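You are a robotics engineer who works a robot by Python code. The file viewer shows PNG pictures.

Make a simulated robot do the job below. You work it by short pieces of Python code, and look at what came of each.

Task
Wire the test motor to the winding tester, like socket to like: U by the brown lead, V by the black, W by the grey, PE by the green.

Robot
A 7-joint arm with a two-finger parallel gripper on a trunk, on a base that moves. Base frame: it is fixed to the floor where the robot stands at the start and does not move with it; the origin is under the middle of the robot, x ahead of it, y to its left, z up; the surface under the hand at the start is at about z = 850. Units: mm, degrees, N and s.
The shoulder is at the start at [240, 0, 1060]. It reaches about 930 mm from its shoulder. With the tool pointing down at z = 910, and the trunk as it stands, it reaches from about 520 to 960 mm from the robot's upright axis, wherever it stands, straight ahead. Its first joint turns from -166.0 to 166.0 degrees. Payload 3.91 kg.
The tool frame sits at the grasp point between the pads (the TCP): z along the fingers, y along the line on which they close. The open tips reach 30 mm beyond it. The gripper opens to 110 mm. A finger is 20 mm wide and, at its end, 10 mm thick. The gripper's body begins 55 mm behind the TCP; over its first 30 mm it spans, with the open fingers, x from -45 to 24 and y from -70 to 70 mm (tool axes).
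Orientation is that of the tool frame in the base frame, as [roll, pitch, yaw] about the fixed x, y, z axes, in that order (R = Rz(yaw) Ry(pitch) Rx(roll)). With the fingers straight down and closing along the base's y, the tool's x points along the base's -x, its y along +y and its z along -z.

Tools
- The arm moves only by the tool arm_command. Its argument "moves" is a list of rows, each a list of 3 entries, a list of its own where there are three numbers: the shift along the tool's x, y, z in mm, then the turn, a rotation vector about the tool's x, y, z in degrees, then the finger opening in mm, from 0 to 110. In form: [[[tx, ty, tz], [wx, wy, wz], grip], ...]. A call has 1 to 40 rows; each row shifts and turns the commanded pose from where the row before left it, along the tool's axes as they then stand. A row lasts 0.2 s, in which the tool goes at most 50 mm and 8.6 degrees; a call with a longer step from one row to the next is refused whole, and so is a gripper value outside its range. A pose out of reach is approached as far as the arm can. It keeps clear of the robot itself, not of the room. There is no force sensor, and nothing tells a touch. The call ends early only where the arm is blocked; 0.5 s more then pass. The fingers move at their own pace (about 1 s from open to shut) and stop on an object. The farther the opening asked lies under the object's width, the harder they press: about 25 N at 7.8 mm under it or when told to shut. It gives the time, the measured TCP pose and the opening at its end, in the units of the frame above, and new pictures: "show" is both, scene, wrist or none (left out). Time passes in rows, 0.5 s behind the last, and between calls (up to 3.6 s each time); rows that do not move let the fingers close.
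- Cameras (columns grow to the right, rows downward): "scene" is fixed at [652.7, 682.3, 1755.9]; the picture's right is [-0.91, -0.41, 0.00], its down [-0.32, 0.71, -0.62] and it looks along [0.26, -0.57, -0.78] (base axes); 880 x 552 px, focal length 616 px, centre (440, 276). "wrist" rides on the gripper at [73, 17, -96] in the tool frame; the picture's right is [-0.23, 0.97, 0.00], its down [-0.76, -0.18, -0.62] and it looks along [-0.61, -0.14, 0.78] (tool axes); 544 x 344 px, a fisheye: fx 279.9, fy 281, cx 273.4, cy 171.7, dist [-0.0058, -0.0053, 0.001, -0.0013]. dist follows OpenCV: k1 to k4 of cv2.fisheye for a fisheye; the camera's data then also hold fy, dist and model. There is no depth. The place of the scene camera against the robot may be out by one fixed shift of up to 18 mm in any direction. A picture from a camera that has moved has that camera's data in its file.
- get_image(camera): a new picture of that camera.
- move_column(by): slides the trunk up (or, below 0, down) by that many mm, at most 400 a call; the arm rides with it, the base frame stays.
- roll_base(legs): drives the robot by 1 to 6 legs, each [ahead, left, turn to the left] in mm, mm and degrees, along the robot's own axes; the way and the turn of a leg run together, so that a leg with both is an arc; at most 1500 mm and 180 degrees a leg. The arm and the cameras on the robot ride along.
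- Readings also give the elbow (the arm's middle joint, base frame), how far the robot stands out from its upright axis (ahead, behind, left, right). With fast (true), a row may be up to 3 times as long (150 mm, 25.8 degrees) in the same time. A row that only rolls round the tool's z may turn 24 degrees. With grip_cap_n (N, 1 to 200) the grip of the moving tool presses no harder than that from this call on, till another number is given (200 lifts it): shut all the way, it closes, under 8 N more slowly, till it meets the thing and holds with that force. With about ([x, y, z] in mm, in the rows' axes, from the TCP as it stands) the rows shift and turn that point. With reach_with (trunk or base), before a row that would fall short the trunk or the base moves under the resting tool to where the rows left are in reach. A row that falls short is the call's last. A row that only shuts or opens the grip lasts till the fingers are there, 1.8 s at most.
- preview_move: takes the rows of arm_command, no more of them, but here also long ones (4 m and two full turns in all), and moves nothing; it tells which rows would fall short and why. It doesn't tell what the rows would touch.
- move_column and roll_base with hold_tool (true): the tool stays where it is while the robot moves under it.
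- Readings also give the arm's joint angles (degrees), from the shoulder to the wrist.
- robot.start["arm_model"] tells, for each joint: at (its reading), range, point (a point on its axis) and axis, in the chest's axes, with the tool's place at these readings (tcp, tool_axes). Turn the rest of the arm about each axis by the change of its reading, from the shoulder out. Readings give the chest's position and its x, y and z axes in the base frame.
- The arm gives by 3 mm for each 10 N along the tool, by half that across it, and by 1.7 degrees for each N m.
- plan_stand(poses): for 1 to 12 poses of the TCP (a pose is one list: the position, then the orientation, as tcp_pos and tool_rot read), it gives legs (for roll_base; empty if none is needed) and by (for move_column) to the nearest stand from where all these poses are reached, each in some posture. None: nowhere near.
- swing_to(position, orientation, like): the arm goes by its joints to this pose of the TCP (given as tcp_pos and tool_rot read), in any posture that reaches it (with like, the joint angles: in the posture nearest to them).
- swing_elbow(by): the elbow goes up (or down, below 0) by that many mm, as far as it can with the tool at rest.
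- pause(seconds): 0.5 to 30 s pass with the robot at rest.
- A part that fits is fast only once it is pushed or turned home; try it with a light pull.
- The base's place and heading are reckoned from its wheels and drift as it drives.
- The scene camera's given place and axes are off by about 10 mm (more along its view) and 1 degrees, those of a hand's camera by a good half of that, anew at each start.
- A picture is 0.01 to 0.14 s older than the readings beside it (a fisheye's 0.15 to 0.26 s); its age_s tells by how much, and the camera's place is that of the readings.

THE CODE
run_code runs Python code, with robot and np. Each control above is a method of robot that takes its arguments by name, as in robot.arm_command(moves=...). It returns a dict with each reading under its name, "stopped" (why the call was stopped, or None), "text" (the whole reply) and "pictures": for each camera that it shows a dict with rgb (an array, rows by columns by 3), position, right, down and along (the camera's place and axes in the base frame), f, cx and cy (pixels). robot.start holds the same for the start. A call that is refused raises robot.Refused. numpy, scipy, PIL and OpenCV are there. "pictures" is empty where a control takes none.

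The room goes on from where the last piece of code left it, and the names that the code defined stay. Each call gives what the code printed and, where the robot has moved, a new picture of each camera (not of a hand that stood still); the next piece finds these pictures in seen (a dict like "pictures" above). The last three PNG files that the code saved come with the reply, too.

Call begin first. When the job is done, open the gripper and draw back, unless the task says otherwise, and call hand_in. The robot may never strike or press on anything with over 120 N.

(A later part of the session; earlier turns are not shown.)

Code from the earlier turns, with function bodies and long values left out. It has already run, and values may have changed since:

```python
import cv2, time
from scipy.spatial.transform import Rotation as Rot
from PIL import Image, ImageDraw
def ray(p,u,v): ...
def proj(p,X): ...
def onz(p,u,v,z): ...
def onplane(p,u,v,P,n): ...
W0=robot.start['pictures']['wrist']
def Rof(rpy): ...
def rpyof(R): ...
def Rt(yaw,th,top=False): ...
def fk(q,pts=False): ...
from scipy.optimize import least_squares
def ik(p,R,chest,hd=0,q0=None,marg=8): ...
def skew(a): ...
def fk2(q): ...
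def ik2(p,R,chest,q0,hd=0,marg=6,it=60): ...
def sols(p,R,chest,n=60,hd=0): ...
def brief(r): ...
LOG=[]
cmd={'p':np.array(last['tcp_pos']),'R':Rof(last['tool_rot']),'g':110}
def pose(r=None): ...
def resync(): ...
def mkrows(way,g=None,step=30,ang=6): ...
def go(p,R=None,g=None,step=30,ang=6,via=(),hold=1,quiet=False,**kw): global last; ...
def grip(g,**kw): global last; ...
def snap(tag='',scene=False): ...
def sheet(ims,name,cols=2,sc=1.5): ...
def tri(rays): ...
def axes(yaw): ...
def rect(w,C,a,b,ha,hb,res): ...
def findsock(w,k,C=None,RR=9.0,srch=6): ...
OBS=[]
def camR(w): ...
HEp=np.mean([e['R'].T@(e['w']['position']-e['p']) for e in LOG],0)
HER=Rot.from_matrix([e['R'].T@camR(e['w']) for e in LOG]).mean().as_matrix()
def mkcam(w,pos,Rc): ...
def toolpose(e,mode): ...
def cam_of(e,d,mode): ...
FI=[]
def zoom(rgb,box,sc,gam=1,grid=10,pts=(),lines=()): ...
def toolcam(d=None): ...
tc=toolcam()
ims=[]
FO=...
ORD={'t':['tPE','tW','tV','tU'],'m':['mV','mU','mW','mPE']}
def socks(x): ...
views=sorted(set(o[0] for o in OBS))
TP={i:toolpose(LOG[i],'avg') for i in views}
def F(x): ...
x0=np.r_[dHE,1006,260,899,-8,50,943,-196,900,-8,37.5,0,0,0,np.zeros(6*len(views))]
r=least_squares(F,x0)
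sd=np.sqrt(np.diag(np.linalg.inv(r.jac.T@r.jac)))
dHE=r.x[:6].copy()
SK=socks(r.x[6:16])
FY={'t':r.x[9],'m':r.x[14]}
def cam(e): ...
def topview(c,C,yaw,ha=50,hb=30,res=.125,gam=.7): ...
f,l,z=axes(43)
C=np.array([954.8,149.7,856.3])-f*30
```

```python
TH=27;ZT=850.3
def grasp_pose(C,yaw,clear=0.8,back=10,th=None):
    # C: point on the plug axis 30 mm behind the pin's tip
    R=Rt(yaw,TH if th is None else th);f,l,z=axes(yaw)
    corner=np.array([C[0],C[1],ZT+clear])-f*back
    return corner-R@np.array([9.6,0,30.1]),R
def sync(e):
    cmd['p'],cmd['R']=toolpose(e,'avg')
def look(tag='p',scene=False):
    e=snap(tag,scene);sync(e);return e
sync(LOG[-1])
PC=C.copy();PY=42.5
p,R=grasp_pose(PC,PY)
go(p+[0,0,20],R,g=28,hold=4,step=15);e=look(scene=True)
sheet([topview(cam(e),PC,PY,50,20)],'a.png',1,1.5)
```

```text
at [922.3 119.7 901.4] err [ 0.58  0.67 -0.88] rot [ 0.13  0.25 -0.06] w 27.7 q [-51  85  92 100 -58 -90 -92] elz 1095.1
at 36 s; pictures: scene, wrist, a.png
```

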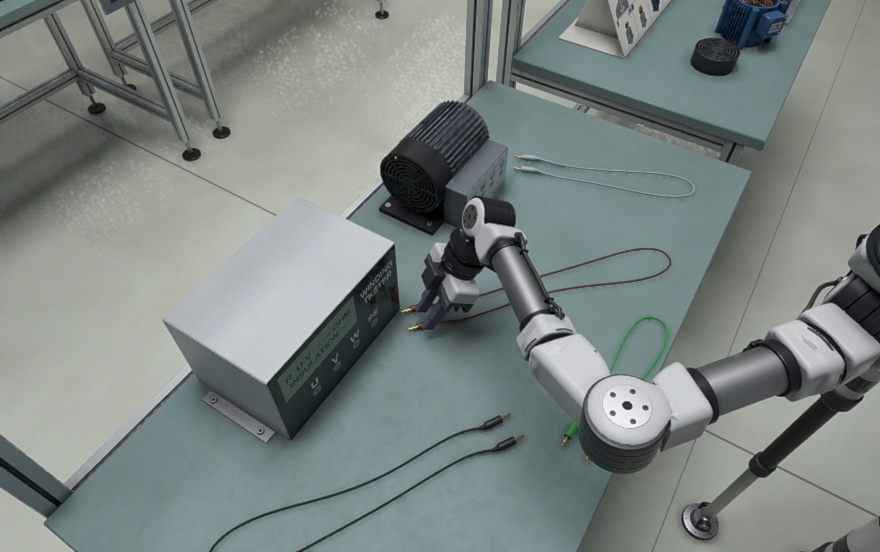

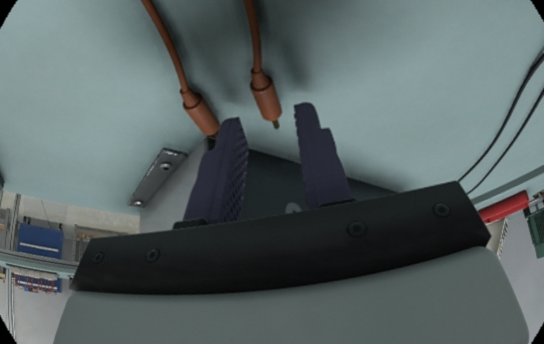

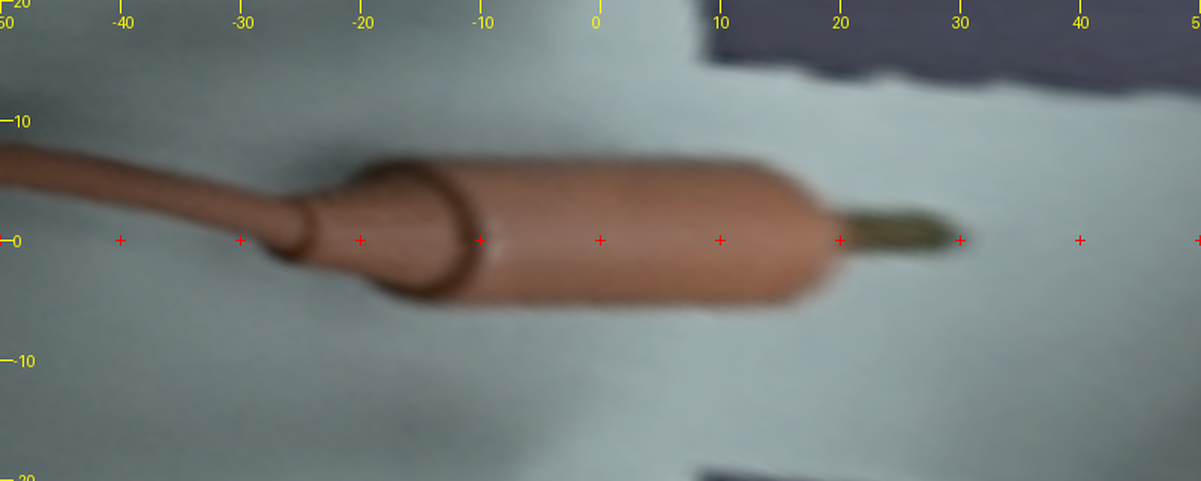

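```python
PC=PC+axes(PY)[1]*.6-axes(PY)[0]*.5
p,R=grasp_pose(PC,PY)
ES=[]
for dz in (5,3,1.5,0,-1.5):
    go(p+[0,0,dz],R,step=8,hold=2);ES.append(snap('d'))
def shift(a,b,box):
    x0,y0,x1,y1=box
    A=a[y0:y1,x0:x1].astype(np.float32).mean(2);B=b.astype(np.float32).mean(2)
    M=cv2.matchTemplate(B[max(0,y0-12):y1+12,x0-12:x1+12],A,cv2.TM_CCOEFF_NORMED);j,i=np.unravel_index(M.argmax(),M.shape);s=M[j,i]
    di=.5*(M[j,i-1]-M[j,i+1])/(M[j,i-1]-2*s+M[j,i+1]);dj=.5*(M[j-1,i]-M[j+1,i])/(M[j-1,i]-2*s+M[j+1,i])
    return np.array([i+di-12,j+dj-12])
for a,b in zip(ES,ES[1:]): print(shift(a['w']['rgb'],b['w']['rgb'],(252,90,290,150)), toolpose(b,'avg')[0]-p)
sheet([zoom(ES[-1]['w']['rgb'],(200,70,340,200),7,.6)],'a.png',1,1)
```

```text
at [922.5 119.5 887.9] err [1.56 0.36 0.62] rot [ 0.13  0.25 -0.06] w 27.7 q [-51  84  93 100 -57 -89 -92] elz 1085.9
at [923.8 118.5 885.2] err [ 2.86 -0.64 -0.08] rot [ 0.13  0.25 -0.06] w 27.7 q [-51  84  93 100 -57 -89 -92] elz 1084.3
at [922.6 119.  884.7] err [ 1.66 -0.14  0.92] rot [ 0.13  0.25 -0.06] w 27.7 q [-51  84  93 100 -56 -89 -92] elz 1085.7
at [921.5 119.  884. ] err [ 0.56 -0.14  1.72] rot [ 0.13  0.25 -0.06] w 27.7 q [-51  84  93 100 -56 -89 -92] elz 1087.1
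at [922.9 120.3 882.7] err [1.96 1.16 1.92] rot [ 0.13  0.25 -0.06] w 27.7 q [-51  84  94 100 -56 -89 -92] elz 1083.0
[0.26 1.92] [2.34 0.9  3.25]
[-0.04  3.3 ] [1.5  0.5  2.59]
[0.64 2.14] [0.56 0.08 1.26]
[0.21 1.51] [ 1.28  0.81 -0.11]
at 40 s; pictures: scene, wrist, a.png
```

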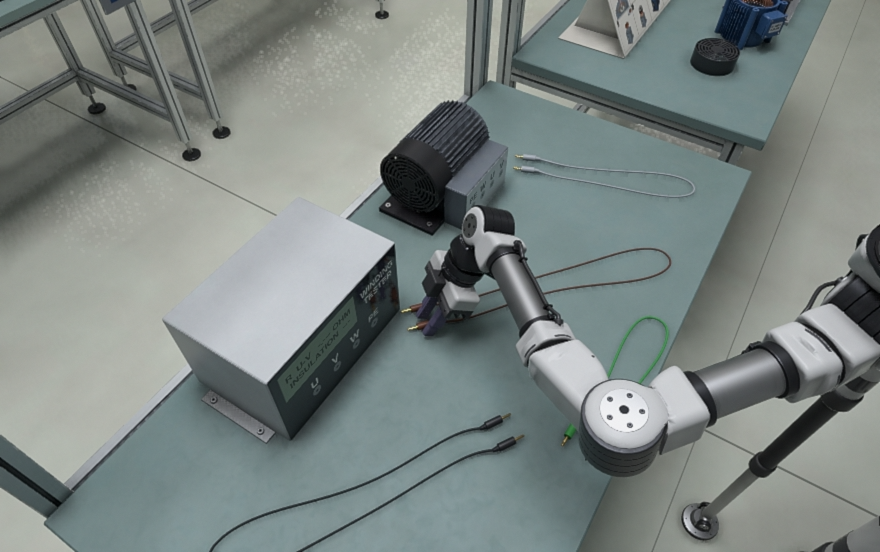

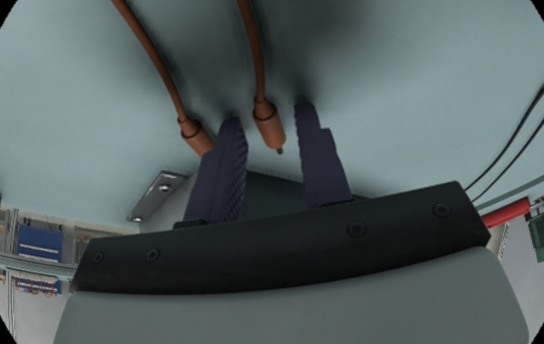

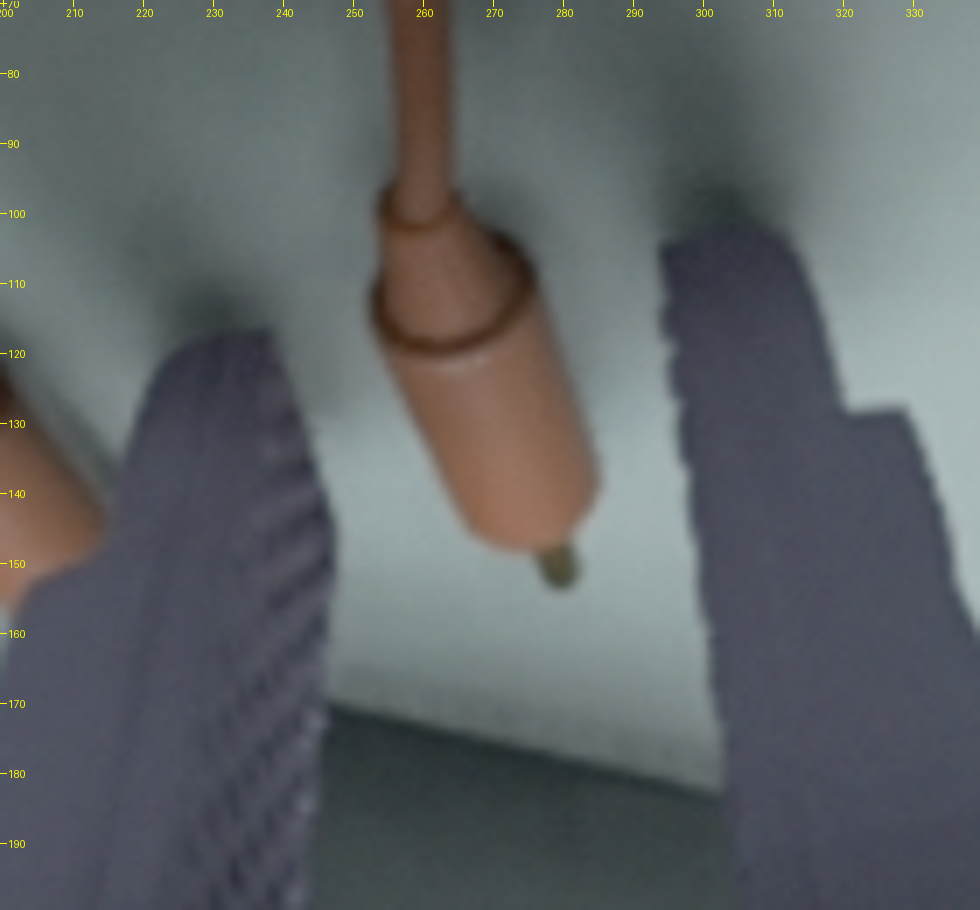

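```python
for dz in (-2.5,-3.5):
    go(p+[0,0,dz],R,step=8,hold=2);ES.append(snap('d'))
for a,b in zip(ES,ES[1:]): print(shift(a['w']['rgb'],b['w']['rgb'],(252,90,290,150)),shift(a['w']['rgb'],b['w']['rgb'],(120,165,180,210)), toolpose(b,'cam')[0]-p)
```

```text
at [922.3 119.5 881. ] err [1.36 0.36 1.22] rot [ 0.13  0.25 -0.06] w 27.7 q [-51  84  94 100 -56 -89 -92] elz 1081.1
at [922.2 119.5 881. ] err [1.26 0.36 2.22] rot [-0.    0.13 -0.05] w 27.7 q [-51  84  94 100 -56 -89 -92] elz 1081.1
[0.26 1.92] [-0.32  1.59] [1.82 2.44 3.57]
[-0.04  3.3 ] [0.09 2.3 ] [1.34 1.14 2.75]
[0.64 2.14] [0.01 1.67] [0.57 0.3  0.8 ]
[0.21 1.51] [-0.23  1.21] [ 0.6   0.45 -0.64]
[0.27 1.6 ] [0.   1.21] [ 0.99  1.08 -2.08]
[-0.02  0.06] [-0.02 -0.17] [ 0.96  1.07 -2.08]
at 41 s; pictures: scene, wrist
```

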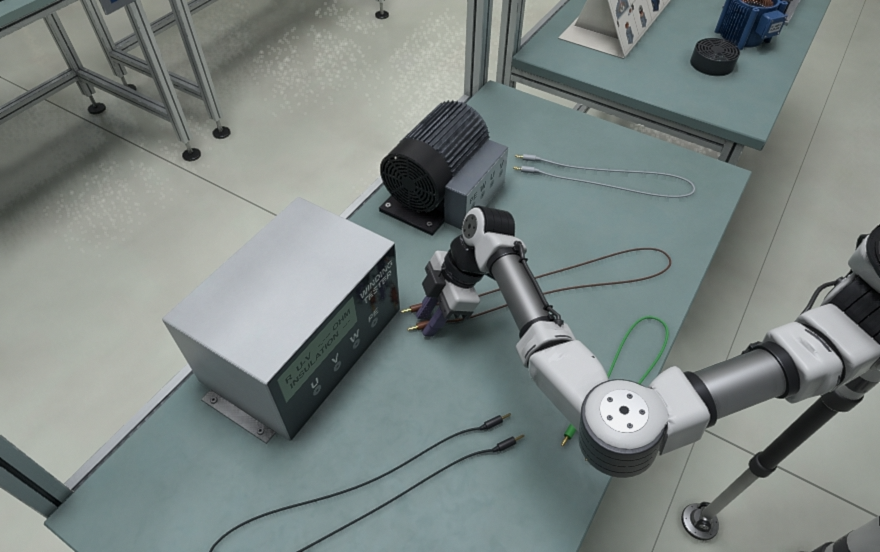

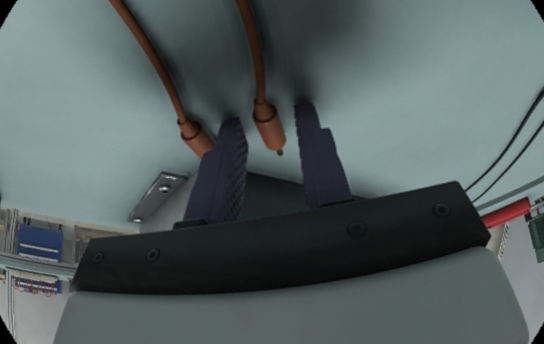

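```python
ZT=849.6
go(p+[0,0,-1.9],R,hold=2);e0=snap('d')
grip(0);last=robot.pause(seconds=.5);e1=look('g')
go(cmd['p']+[0,0,15],step=8,hold=0,quiet=True)
go(cmd['p']+[-20,10,35],step=15,hold=2);e2=look('h',True)
sheet([zoom(e['w']['rgb'],(235,85,305,175),8,.6) for e in(e0,e1,e2)],'a.png',3,1)
u,v=proj(e2['s'],e2['p']);sheet([zoom(e2['s']['rgb'],(u-50,v-30,u+40,v+40),12,.7)],'b.png',1,1)
```

```text
at [922.1 117.9 880.8] err [ 1.16 -1.24  0.42] rot [ 0.06  0.19 -0.21] w 27.9 q [-51  84  94 100 -56 -89 -92] elz 1085.1
grip 11.9 None
at [902.6 128.8 931.7] err [0.66 0.52 1.39] rot [0.09 0.08 0.01] w 11.9 q [-54  86  89 105 -60 -94 -92] elz 1102.0
at 45 s; pictures: scene, wrist, a.png, b.png
```

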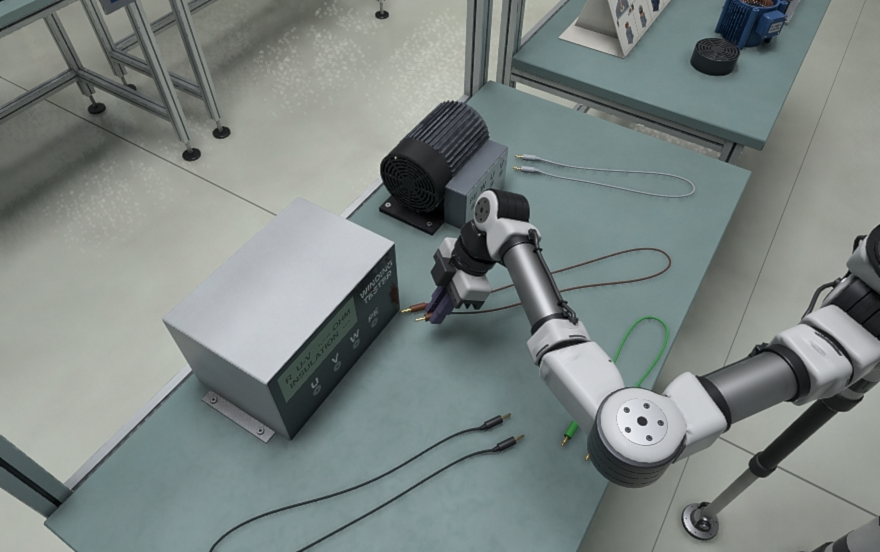

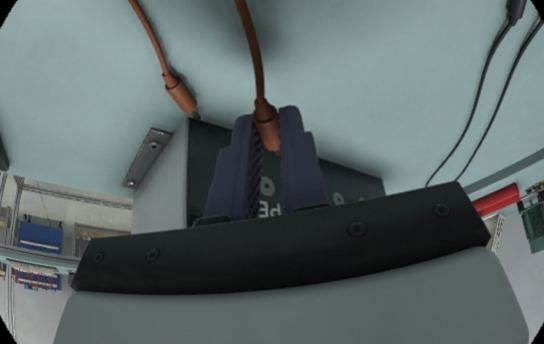

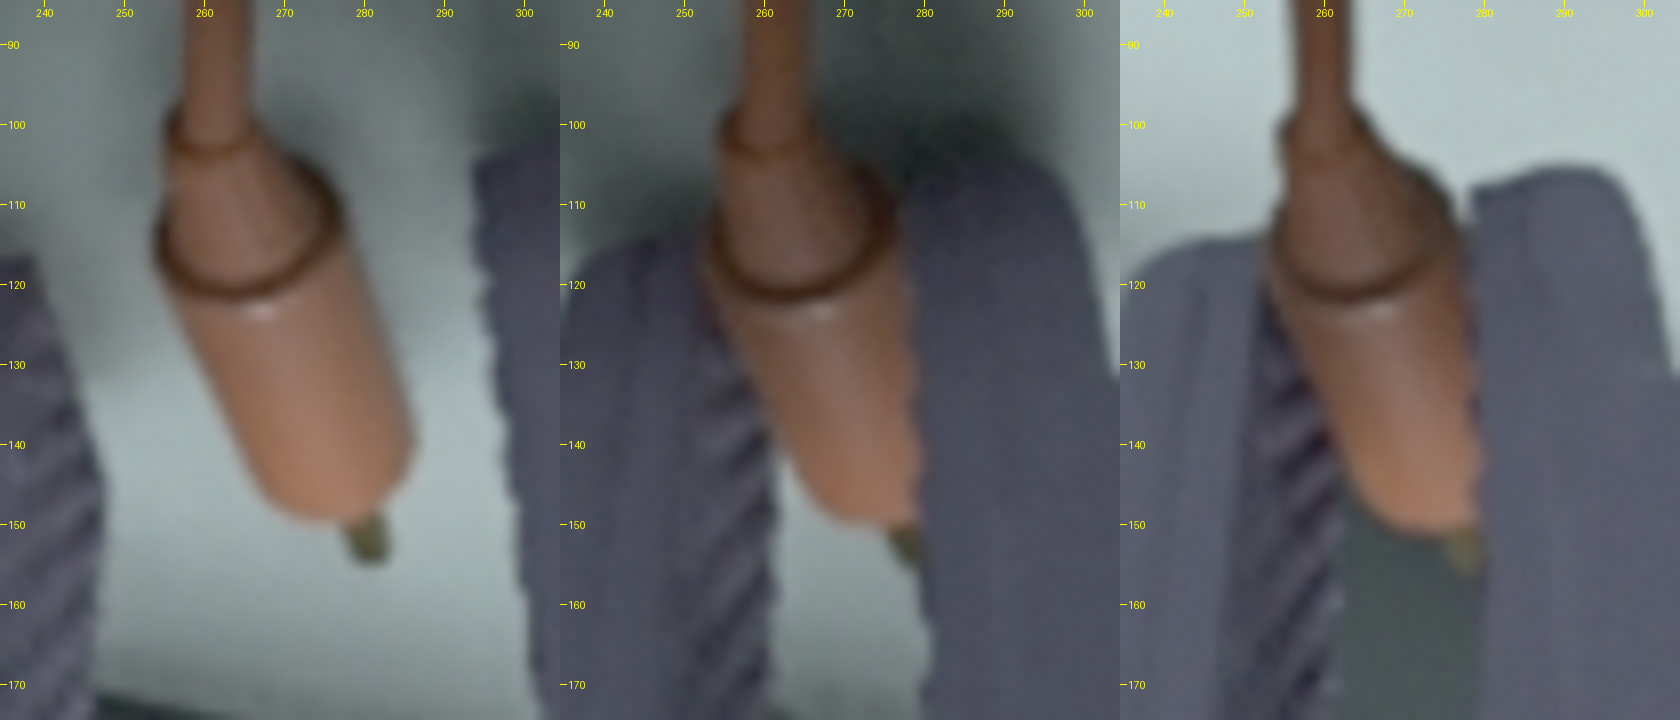

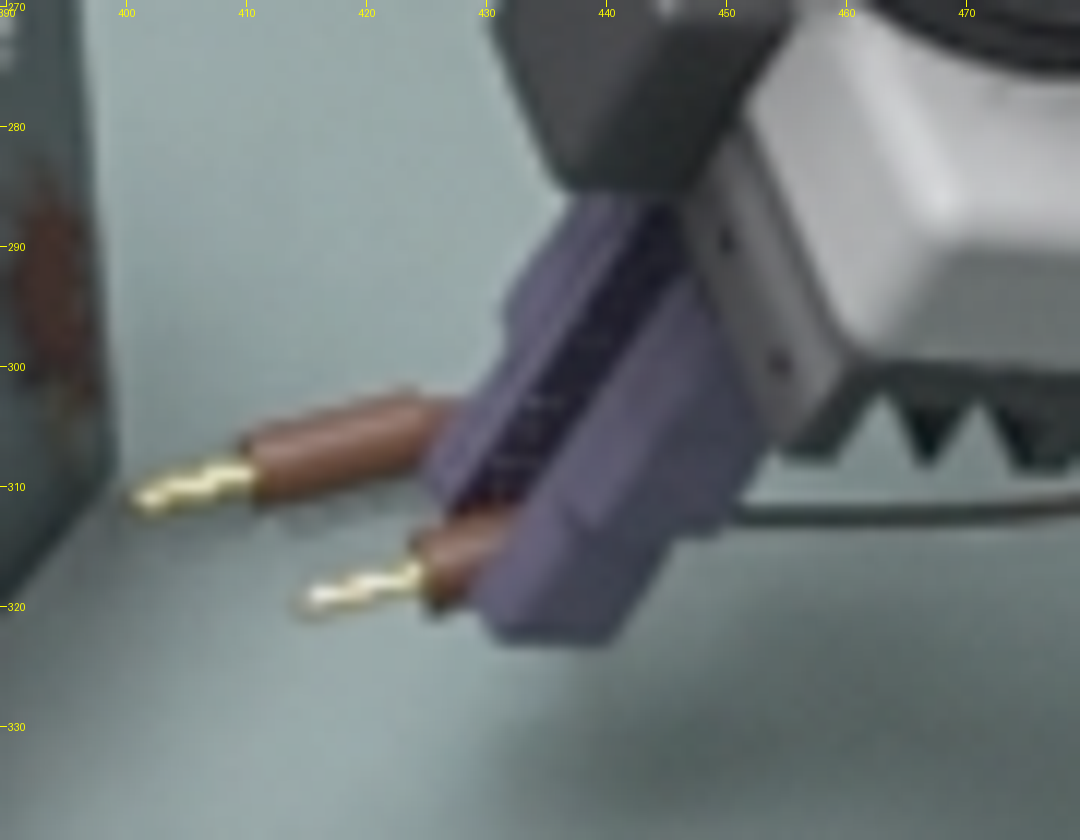

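```python
R27=Rt(0,TH)
def inhand(s,h,y=0,pitch=0):
    # returns point C and axis direction in the tool frame
    Cc=np.array([9.6,0,30.1])+R27.T@np.array([s,y,h])
    return Cc,R27.T@np.array([np.cos(np.radians(pitch)),0,np.sin(np.radians(pitch))])
def circ(c,a,r,n=40):
    u=np.cross(a,[0.3,1,0.1]);u/=np.linalg.norm(u);v=np.cross(a,u);t=np.linspace(0,2*np.pi,n)
    return c+r*(np.cos(t)[:,None]*u+np.sin(t)[:,None]*v)
def pluglines(c,C,a):
    tip=C+28*a;d=tip-c['position'];d/=np.linalg.norm(d)
    return [(proj(c,circ(C-16*a,a,6)),'cyan'),(proj(c,circ(C+12*a,a,6)),'cyan'),(proj(c,circ(tip,d,1.9)),'red'),(proj(c,circ(C-26*a,a,2.8)),'cyan')]
tc=toolcam()
ims=[]
for e,par in [(e0,(8.5,5.7,.5,0)),(e2,(8.5,5.7,0,0)),(e2,(8,6,0,1))]:
    Cc,a=inhand(*par);ims.append(zoom(e['w']['rgb'],(235,85,305,175),8,.6,lines=pluglines(tc,Cc,a)))
sheet(ims,'a.png',3,1)
HC,HA=inhand(8.5,5.7)
def ins_pose(k,gap,R=None):
    f,l,z=axes(FY[k[0]])
    if R is None:
        pit=np.degrees(np.arcsin((R27@HA)[2]));R=Rt(FY[k[0]],TH-pit)
    return SK[k]-f*gap-R@(HC+30*HA),R
p,R=ins_pose('tU',45)
go(p+[0,0,10],R,via=[([900,220,950],Rt(15,TH))],step=20,hold=2);e=look('t',True)
```

```text
at [928.  344.4 935.4] err [-1.05 -0.85  0.07] rot [-0.04 -0.3   0.28] w 11.7 q [-73  84  83  84 -82 -69  -2] elz 1081.0
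at 48 s; pictures: scene, wrist, a.png
```

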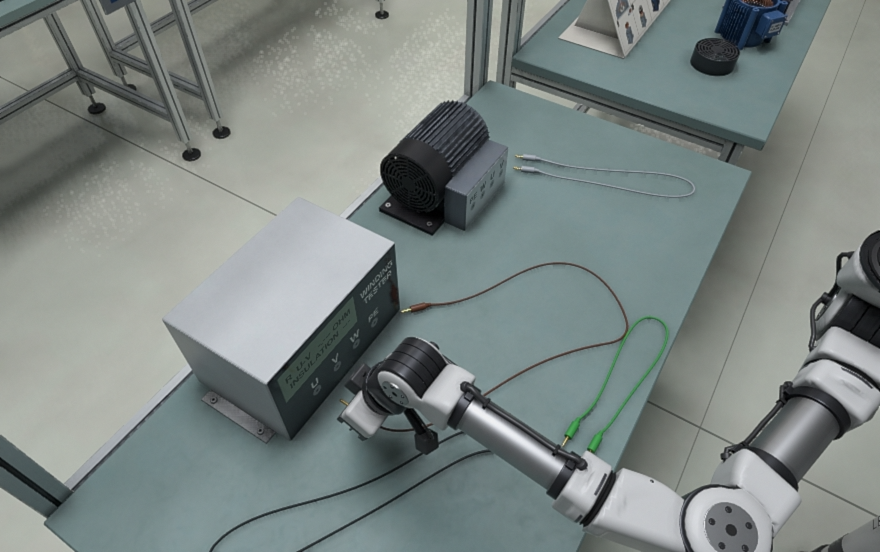

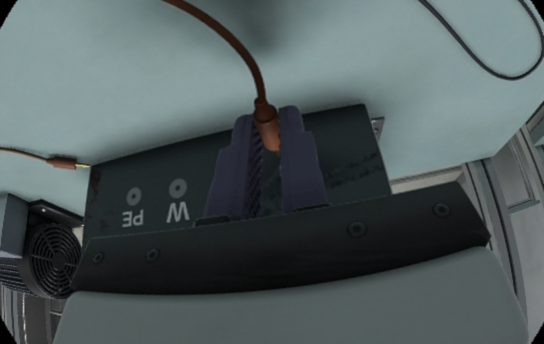

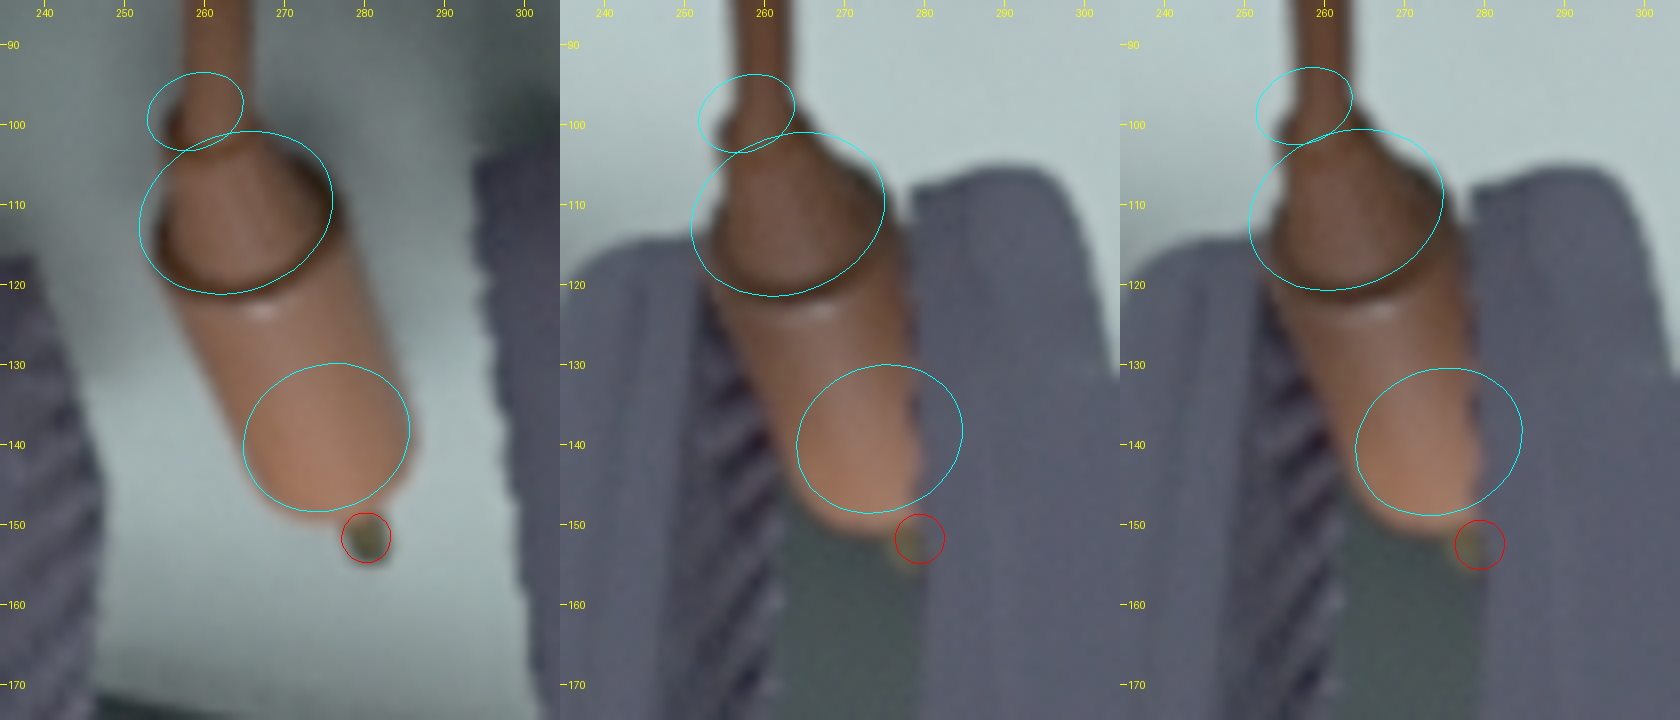

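```python
PIN=28.5
def pluglines(c,C,a):
    tip=C+(PIN-2)*a;d=tip-c['position'];d/=np.linalg.norm(d)
    return [(proj(c,circ(C-16*a,a,6)),'cyan'),(proj(c,circ(C+12*a,a,6)),'cyan'),(proj(c,circ(tip,d,1.9)),'red')]
HC,HA=inhand(10.3,5.8,0,.5)
def ins_pose(k,gap,R=None):
    f,l,z=axes(FY[k[0]])
    if R is None:
        pit=np.degrees(np.arcsin((R27@HA)[2]));R=Rt(FY[k[0]],TH-pit)
    return SK[k]-f*gap-R@(HC+PIN*HA),R
def sockview(e,k,off=np.zeros(3),gam=.5):
    c=cam(e);f,l,z=axes(FY[k[0]])
    L=pluglines(tc,HC,HA)+[(proj(c,circ(SK[k]+off,f,9)),'yellow'),(proj(c,circ(SK[k]+off,f,2.2)),'yellow')]
    return [zoom(e['w']['rgb'],(240,92,305,197),8,gam),zoom(e['w']['rgb'],(240,92,305,197),8,gam,lines=L)]
p,R=ins_pose('tU',12)
go(p-axes(-8)[1]*4,R,step=10,hold=2);e=look('t',True)
for k in ORD['t']:
    uv,sc,X=findsock(cam(e),k);print(k,uv,sc,X-SK[k])
sheet(sockview(e,'tU'),'a.png',2,1)
u,v=proj(e['s'],e['p']);sheet([zoom(e['s']['rgb'],(u-60,v-60,u+50,v+40),9,.7)],'b.png',1,1)
```

```text
at [960.6 337.2 926.8] err [-0.5   0.48  1.44] rot [ 0.27 -0.04 -0.09] w 11.7 q [-67  83  83  76 -81 -69   0] elz 1084.9
tPE [112.62 194.55] 0.9897733 [ 0.22  1.53 -0.24]
tW [159.66 184.93] 0.99506253 [ 0.19  1.36 -0.22]
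tV [218.73 173.1 ] 0.59183323 [ 0.1   0.71 -0.22]
tU [291.7  167.58] 0.37266067 [0.22 1.58 6.  ]
at 50 s; pictures: scene, wrist, a.png, b.png
```

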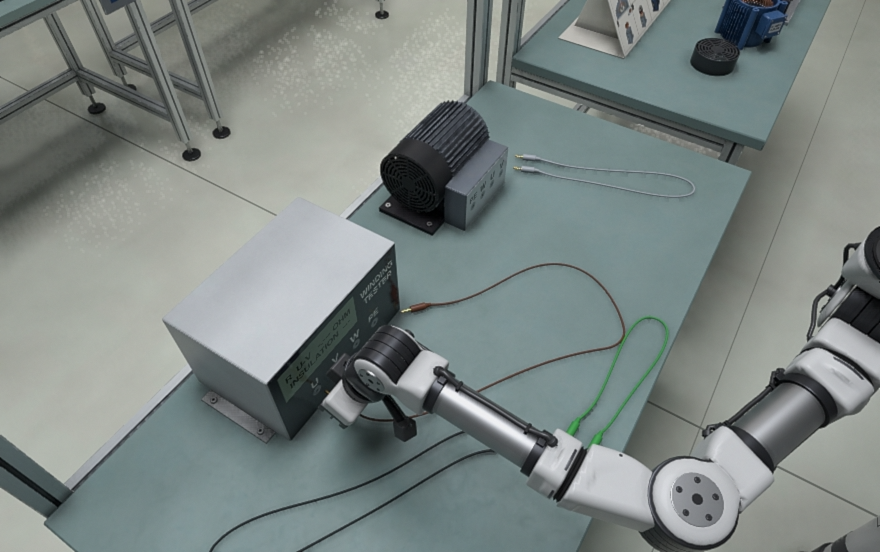

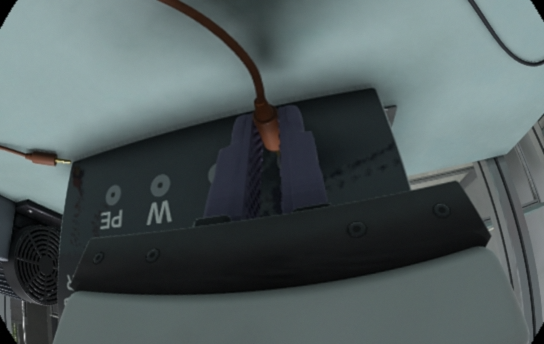

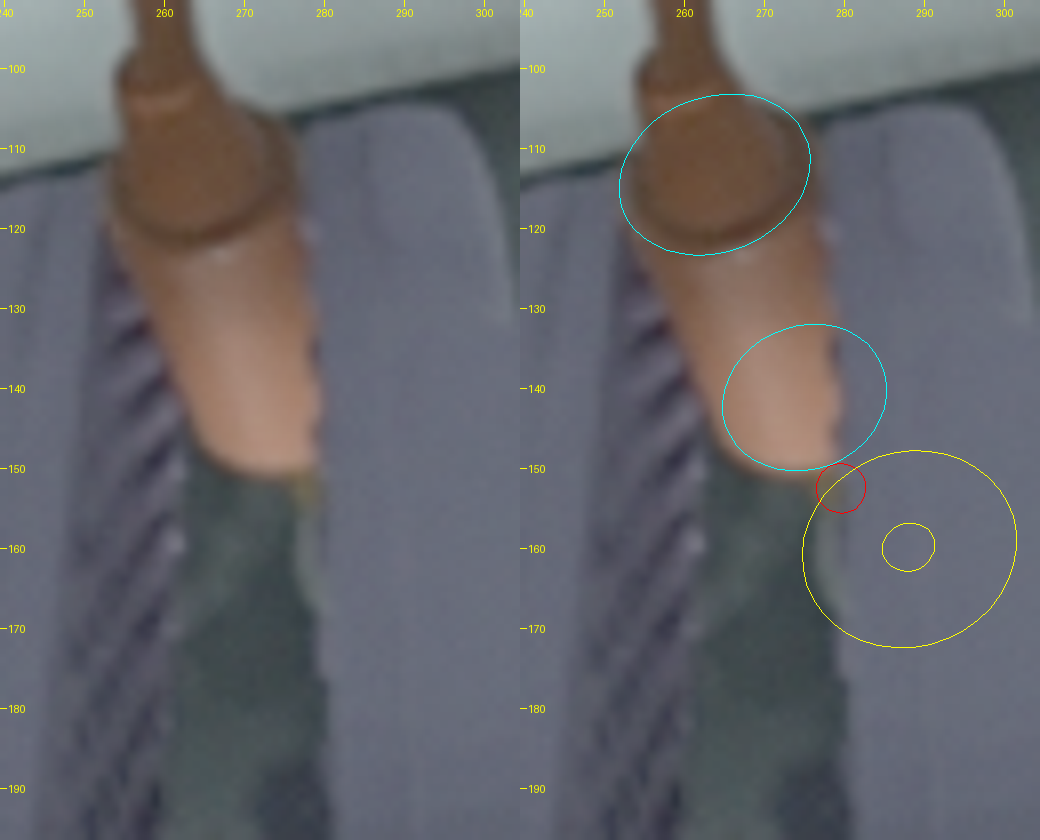

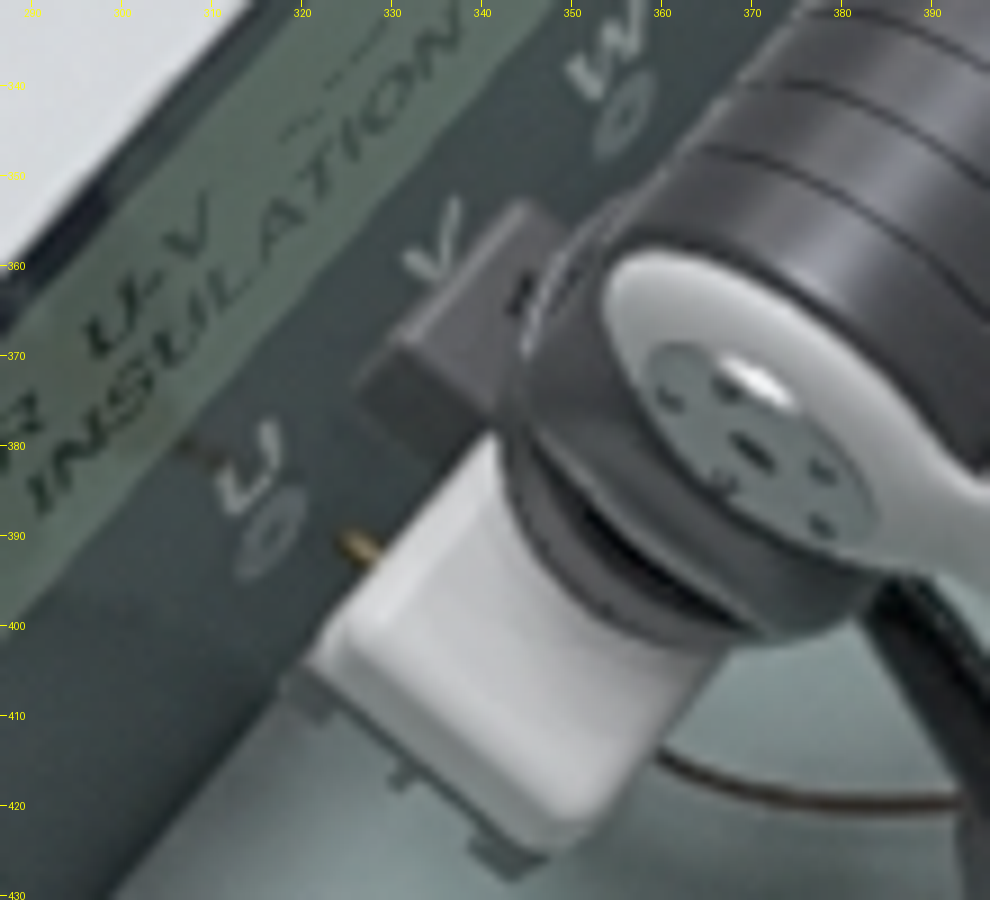

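```python
f,l,z=axes(FY['t'])
go(p+l*6.5+[0,0,-1],R,step=10,hold=2);e=look('t',True)
for k in ORD['t']:
    uv,sc,X=findsock(cam(e),k);print(k,uv,sc,X-SK[k])
# mask of what is seen past the fingers and the plug
def freemask():
    M=np.ones((344,544),np.uint8)
    cv2.fillPoly(M,[np.array([(230,112),(250,95),(300,100),(306,128),(315,130),(330,205),(192,225),(205,205),(217,148),(229,142)])],0)
    cv2.fillPoly(M,[np.array([(264,151),(269,154),(273,154),(275,158),(277,159),(277,208),(263,210)])],1)
    cv2.fillPoly(M,[np.array([(0,250),(88,234),(272,209),(462,177),(543,177),(543,343),(0,343)])],0)
    return M
FM=freemask()
def ringfit(e,k,off0=None,srch=4,mask=None):
    c=cam(e);f,l,z=axes(FY[k[0]]);C0=SK[k]+(0 if off0 is None else off0);mask=FM if mask is None else mask
    u0,v0=proj(c,C0);U,V=np.meshgrid(np.arange(int(u0)-22,int(u0)+23),np.arange(int(v0)-22,int(v0)+23));m=mask[V,U]>0;U,V=U[m],V[m]
    X=np.array([onplane(c,a,b,C0,f) for a,b in zip(U,V)])-C0;A,B=X@l,X@z;I=e['w']['rgb'][V,U].astype(float).mean(1)
    s=np.hypot(A,B)<13;s&=B<10.8;A,B,I=A[s],B[s],I[s]
    def res(x):
        r=np.hypot(A-x[0],B-x[1]);D=np.stack([np.ones_like(r),1/(1+np.exp((r-9)/.3))-(1.3 if k[0]=='t' else -2.0)/(1+np.exp((r-2.15)/.3))],1)
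        co=np.linalg.lstsq(D,I,rcond=None)[0];return D@co-I
    best=min(((np.sum(res((a,b))**2),a,b) for a in np.arange(-srch,srch+.1,1) for b in np.arange(-srch,srch+.1,1)))
    r=least_squares(res,best[1:]);q=1-np.sum(r.fun**2)/np.sum((I-I.mean())**2)
    return C0+l*r.x[0]+z*r.x[1]-SK[k],q,len(I)
print(ringfit(e,'tU'),ringfit(e,'tW'))
off=ringfit(e,'tU')[0]
sheet(sockview(e,'tU',off),'a.png',2,1)
```

```text
at [962.7 346.6 924.5] err [ 0.15 -0.52  0.14] rot [ 0.27 -0.04 -0.09] w 11.7 q [-67  83  83  75 -82 -69   1] elz 1081.7
tPE [104.52 198.34] 0.98833144 [0.23 1.66 0.21]
tW [149.45 189.42] 0.99288696 [0.21 1.51 0.27]
tV [206.81 178.09] 0.875297 [0.15 1.1  0.23]
tU [276.85 165.05] 0.4965207 [0.21 1.47 0.56]
(array([0.17, 1.22, 0.2 ]), np.float64(0.9622762097355826), 373) (array([0.21, 1.5 , 0.26]), np.float64(0.9855296071308297), 621)
at 50 s; pictures: scene, wrist, a.png
```

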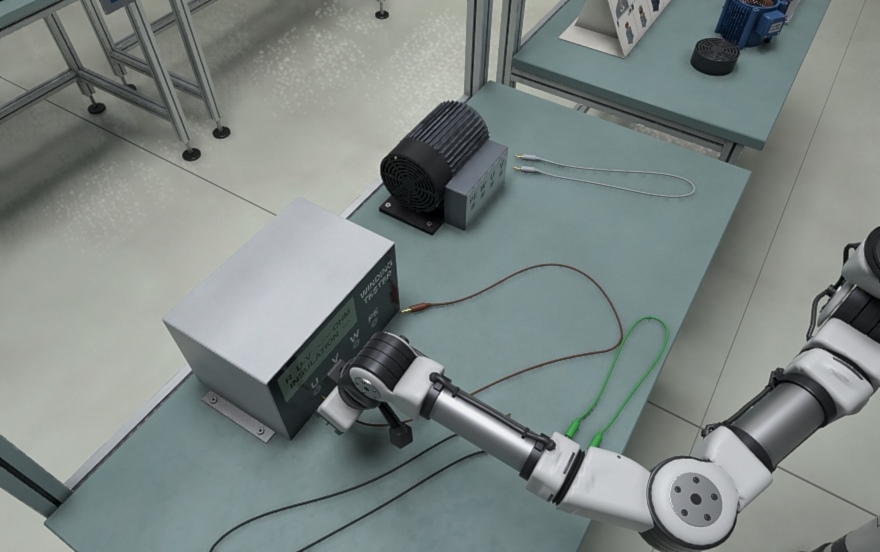

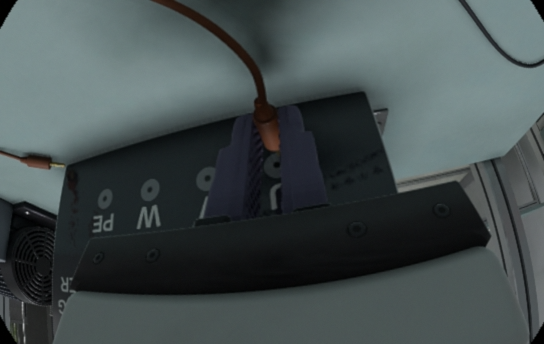

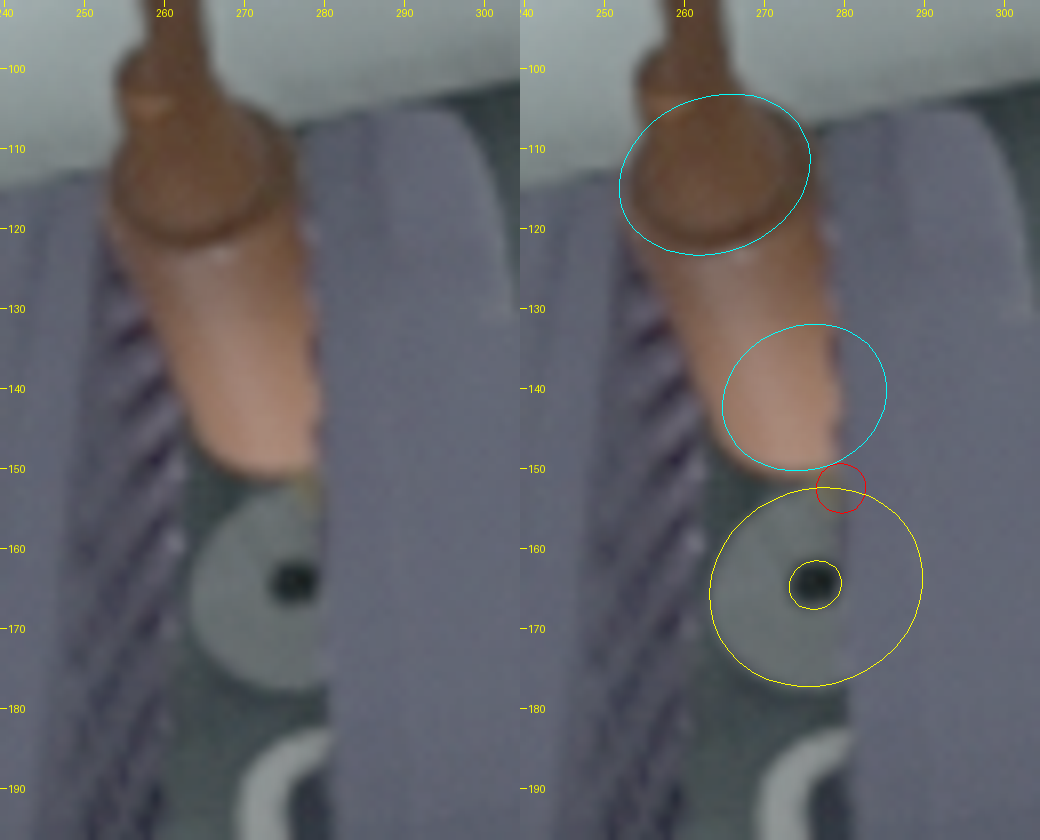

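```python
def settip(uv):
    global TIP
    o,d=ray(tc,*uv);T0=HC+(PIN-2)*HA;TIP=o+d*((T0-o)@d)+2*HA;print('tip shift',R27@(TIP-HC-PIN*HA))
def relerr(e,k,off):
    p,R=toolpose(e,'avg');f,l,z=axes(FY[k[0]]);d=SK[k]+off-(p+R@TIP)
    return np.array([d@f,d@l,d@z])
def mrel(k,d,step=5,hold=2,**kw):
    f,l,z=axes(FY[k[0]]);return go(cmd['p']+f*d[0]+l*d[1]+z*d[2],step=step,hold=hold,**kw)
def measure(k,off0=None,scene=False):
    e=look(k[0],scene);off,q,n=ringfit(e,k,off0);d=relerr(e,k,off)
    nb={j:((X-SK[j]).round(1).tolist()) for j in ORD[k[0]] if j!=k for uv,sc,X in [findsock(cam(e),j)] if sc>.95}
    print('off',off,'q',round(q,2),'-> gap,left,up',d,nb);return e,off,d
settip((278.8,152.8))
d=relerr(e,'tU',off);print(d)
mrel('tU',d-[3,0,0]);e,off,d=measure('tU',scene=True)
if np.hypot(d[1],d[2])>.35:
    mrel('tU',d-[3,0,0]);e,off,d=measure('tU',scene=True)
sheet(sockview(e,'tU',off),'a.png',2,1)
u,v=proj(e['s'],e['p']);sheet([zoom(e['s']['rgb'],(u-60,v-60,u+50,v+40),9,.7)],'b.png',1,1)
```

```text
tip shift [-0.03 -0.54  0.07]
[11.59 -4.32  0.94]
at [970.7 340.4 925.7] err [-0.14 -0.77  0.2 ] rot [ 0.1  -0.03  0.01] w 11.7 q [-66  83  82  74 -81 -69   1] elz 1083.7
off [ 0.02  0.12 -0.52] q 0.93 -> gap,left,up [ 3.03 -0.77 -0.53] {'tPE': [0.1, 1.1, -0.4], 'tW': [0.1, 0.8, -0.3]}
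at [970.6 340.3 925.6] err [-0.11  0.24  0.78] rot [ 0.08 -0.08 -0.  ] w 11.7 q [-66  83  82  74 -81 -69   1] elz 1083.7
off [ 0.05  0.37 -0.54] q 0.93 -> gap,left,up [ 3.12 -0.43 -0.46] {'tPE': [0.1, 1.0, -0.4], 'tW': [0.1, 0.8, -0.3]}
at 52 s; pictures: scene, wrist, a.png, b.png
```

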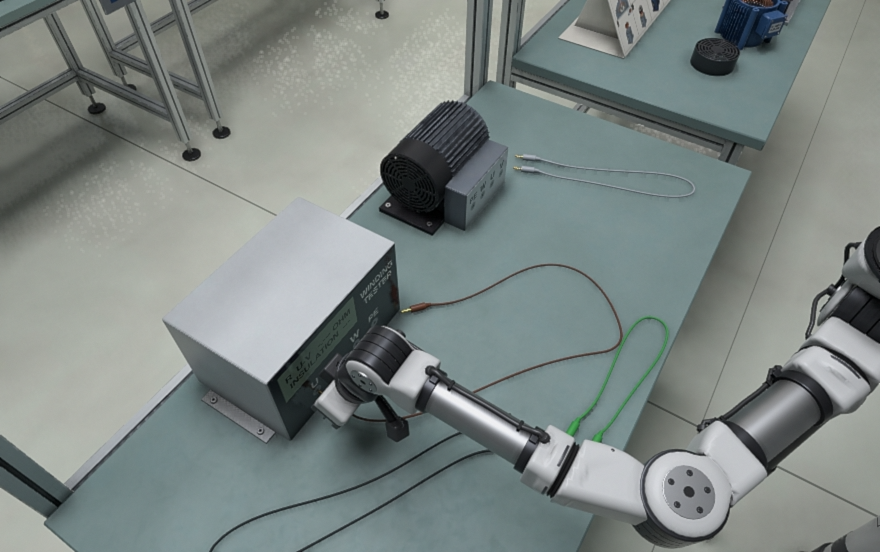

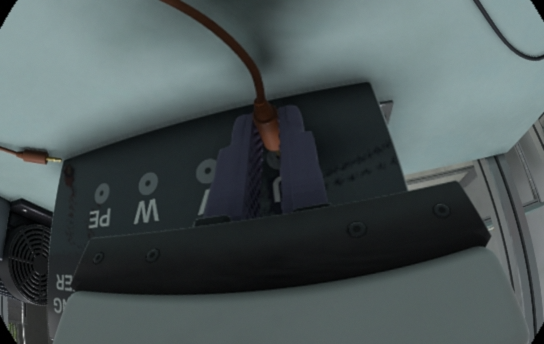

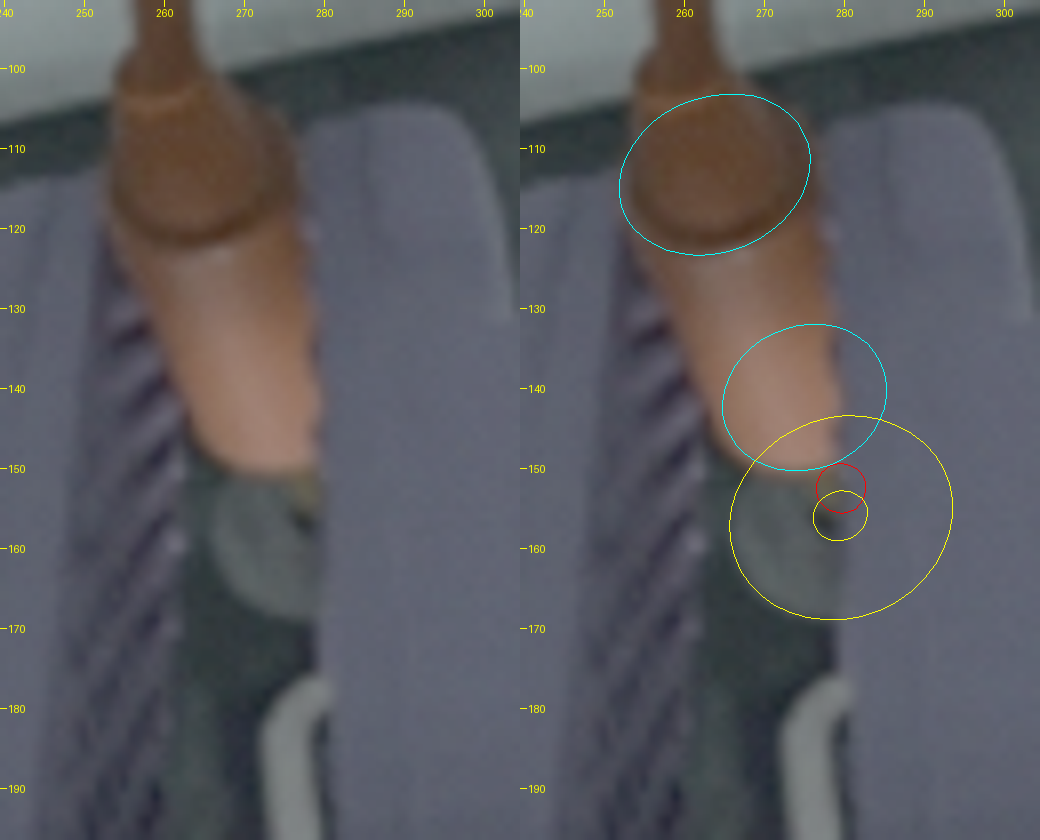

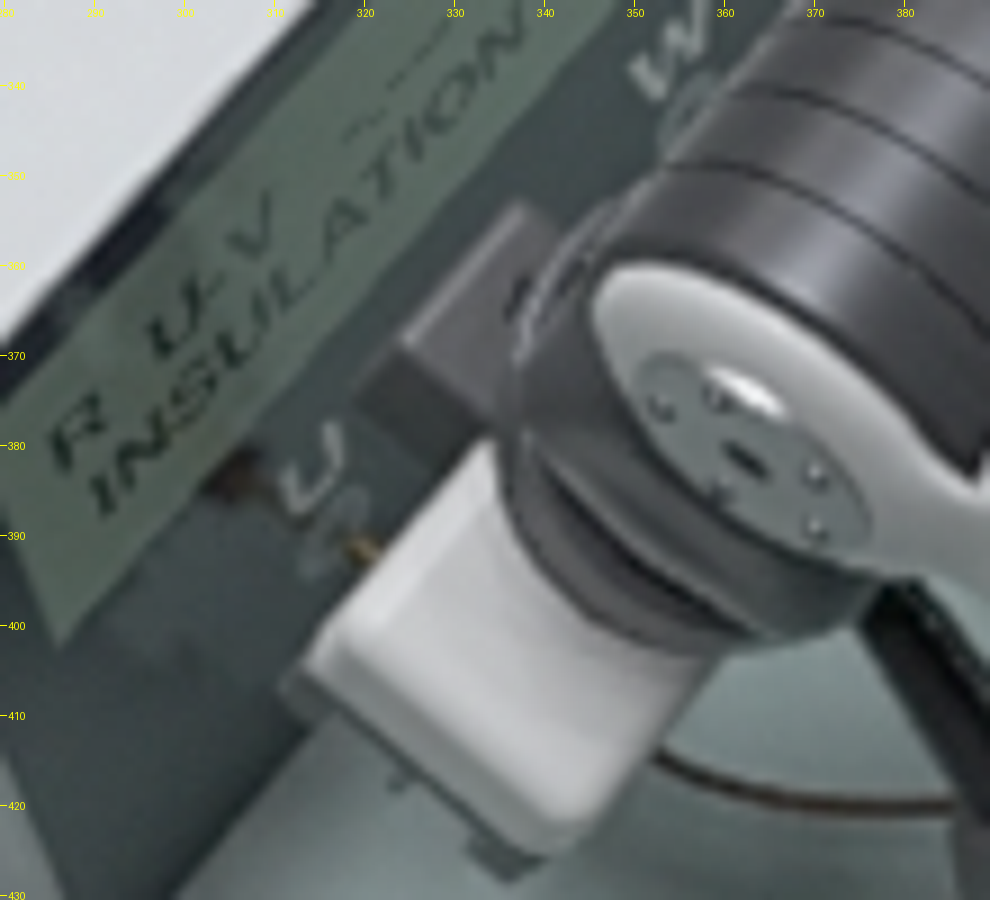

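```python
def push(k,steps,off,lat=(0,0)):
    f,l,z=axes(FY[k[0]]);out=[]
    for i,s in enumerate(steps):
        mrel(k,[s,lat[0]*(i==0),lat[1]*(i==0)],step=2,quiet=True);e=snap(k[0]);p,R=toolpose(e,'avg')
        o,q,n=ringfit(e,k,off,srch=2);d=relerr(e,k,o);lag=cmd['p']-p
        print('gap,left,up',d,'q',round(q,2),'lag',np.array([lag@f,lag@l,lag@z]),'rot',np.degrees(Rot.from_matrix(R@cmd['R'].T).as_rotvec()),'w',last['gripper_width']);out.append(e)
        if lag@f>3: break
    return out
ES=push('tU',[3,2,2,2],off,(0,-.2))
sheet([zoom(x['w']['rgb'],(250,92,300,187),8,.5) for x in ES],'a.png',4,1)
```

```text
gap,left,up [0.03 0.97 0.27] q 0.91 lag [-0.1  -0.3   0.46] rot [0.05 0.03 0.02] w 11.7
gap,left,up [-2.11  0.44  0.15] q 0.91 lag [-0.21 -0.01  1.28] rot [ 0.05 -0.06  0.02] w 11.7
gap,left,up [-3.33  0.43  0.04] q 0.87 lag [0.59 0.08 0.03] rot [ 0.08 -0.09  0.01] w 11.7
gap,left,up [-5.42  0.65  0.51] q 0.86 lag [0.49 0.09 0.29] rot [ 0.06 -0.08 -0.07] w 11.7
at 55 s; pictures: scene, wrist, a.png
```

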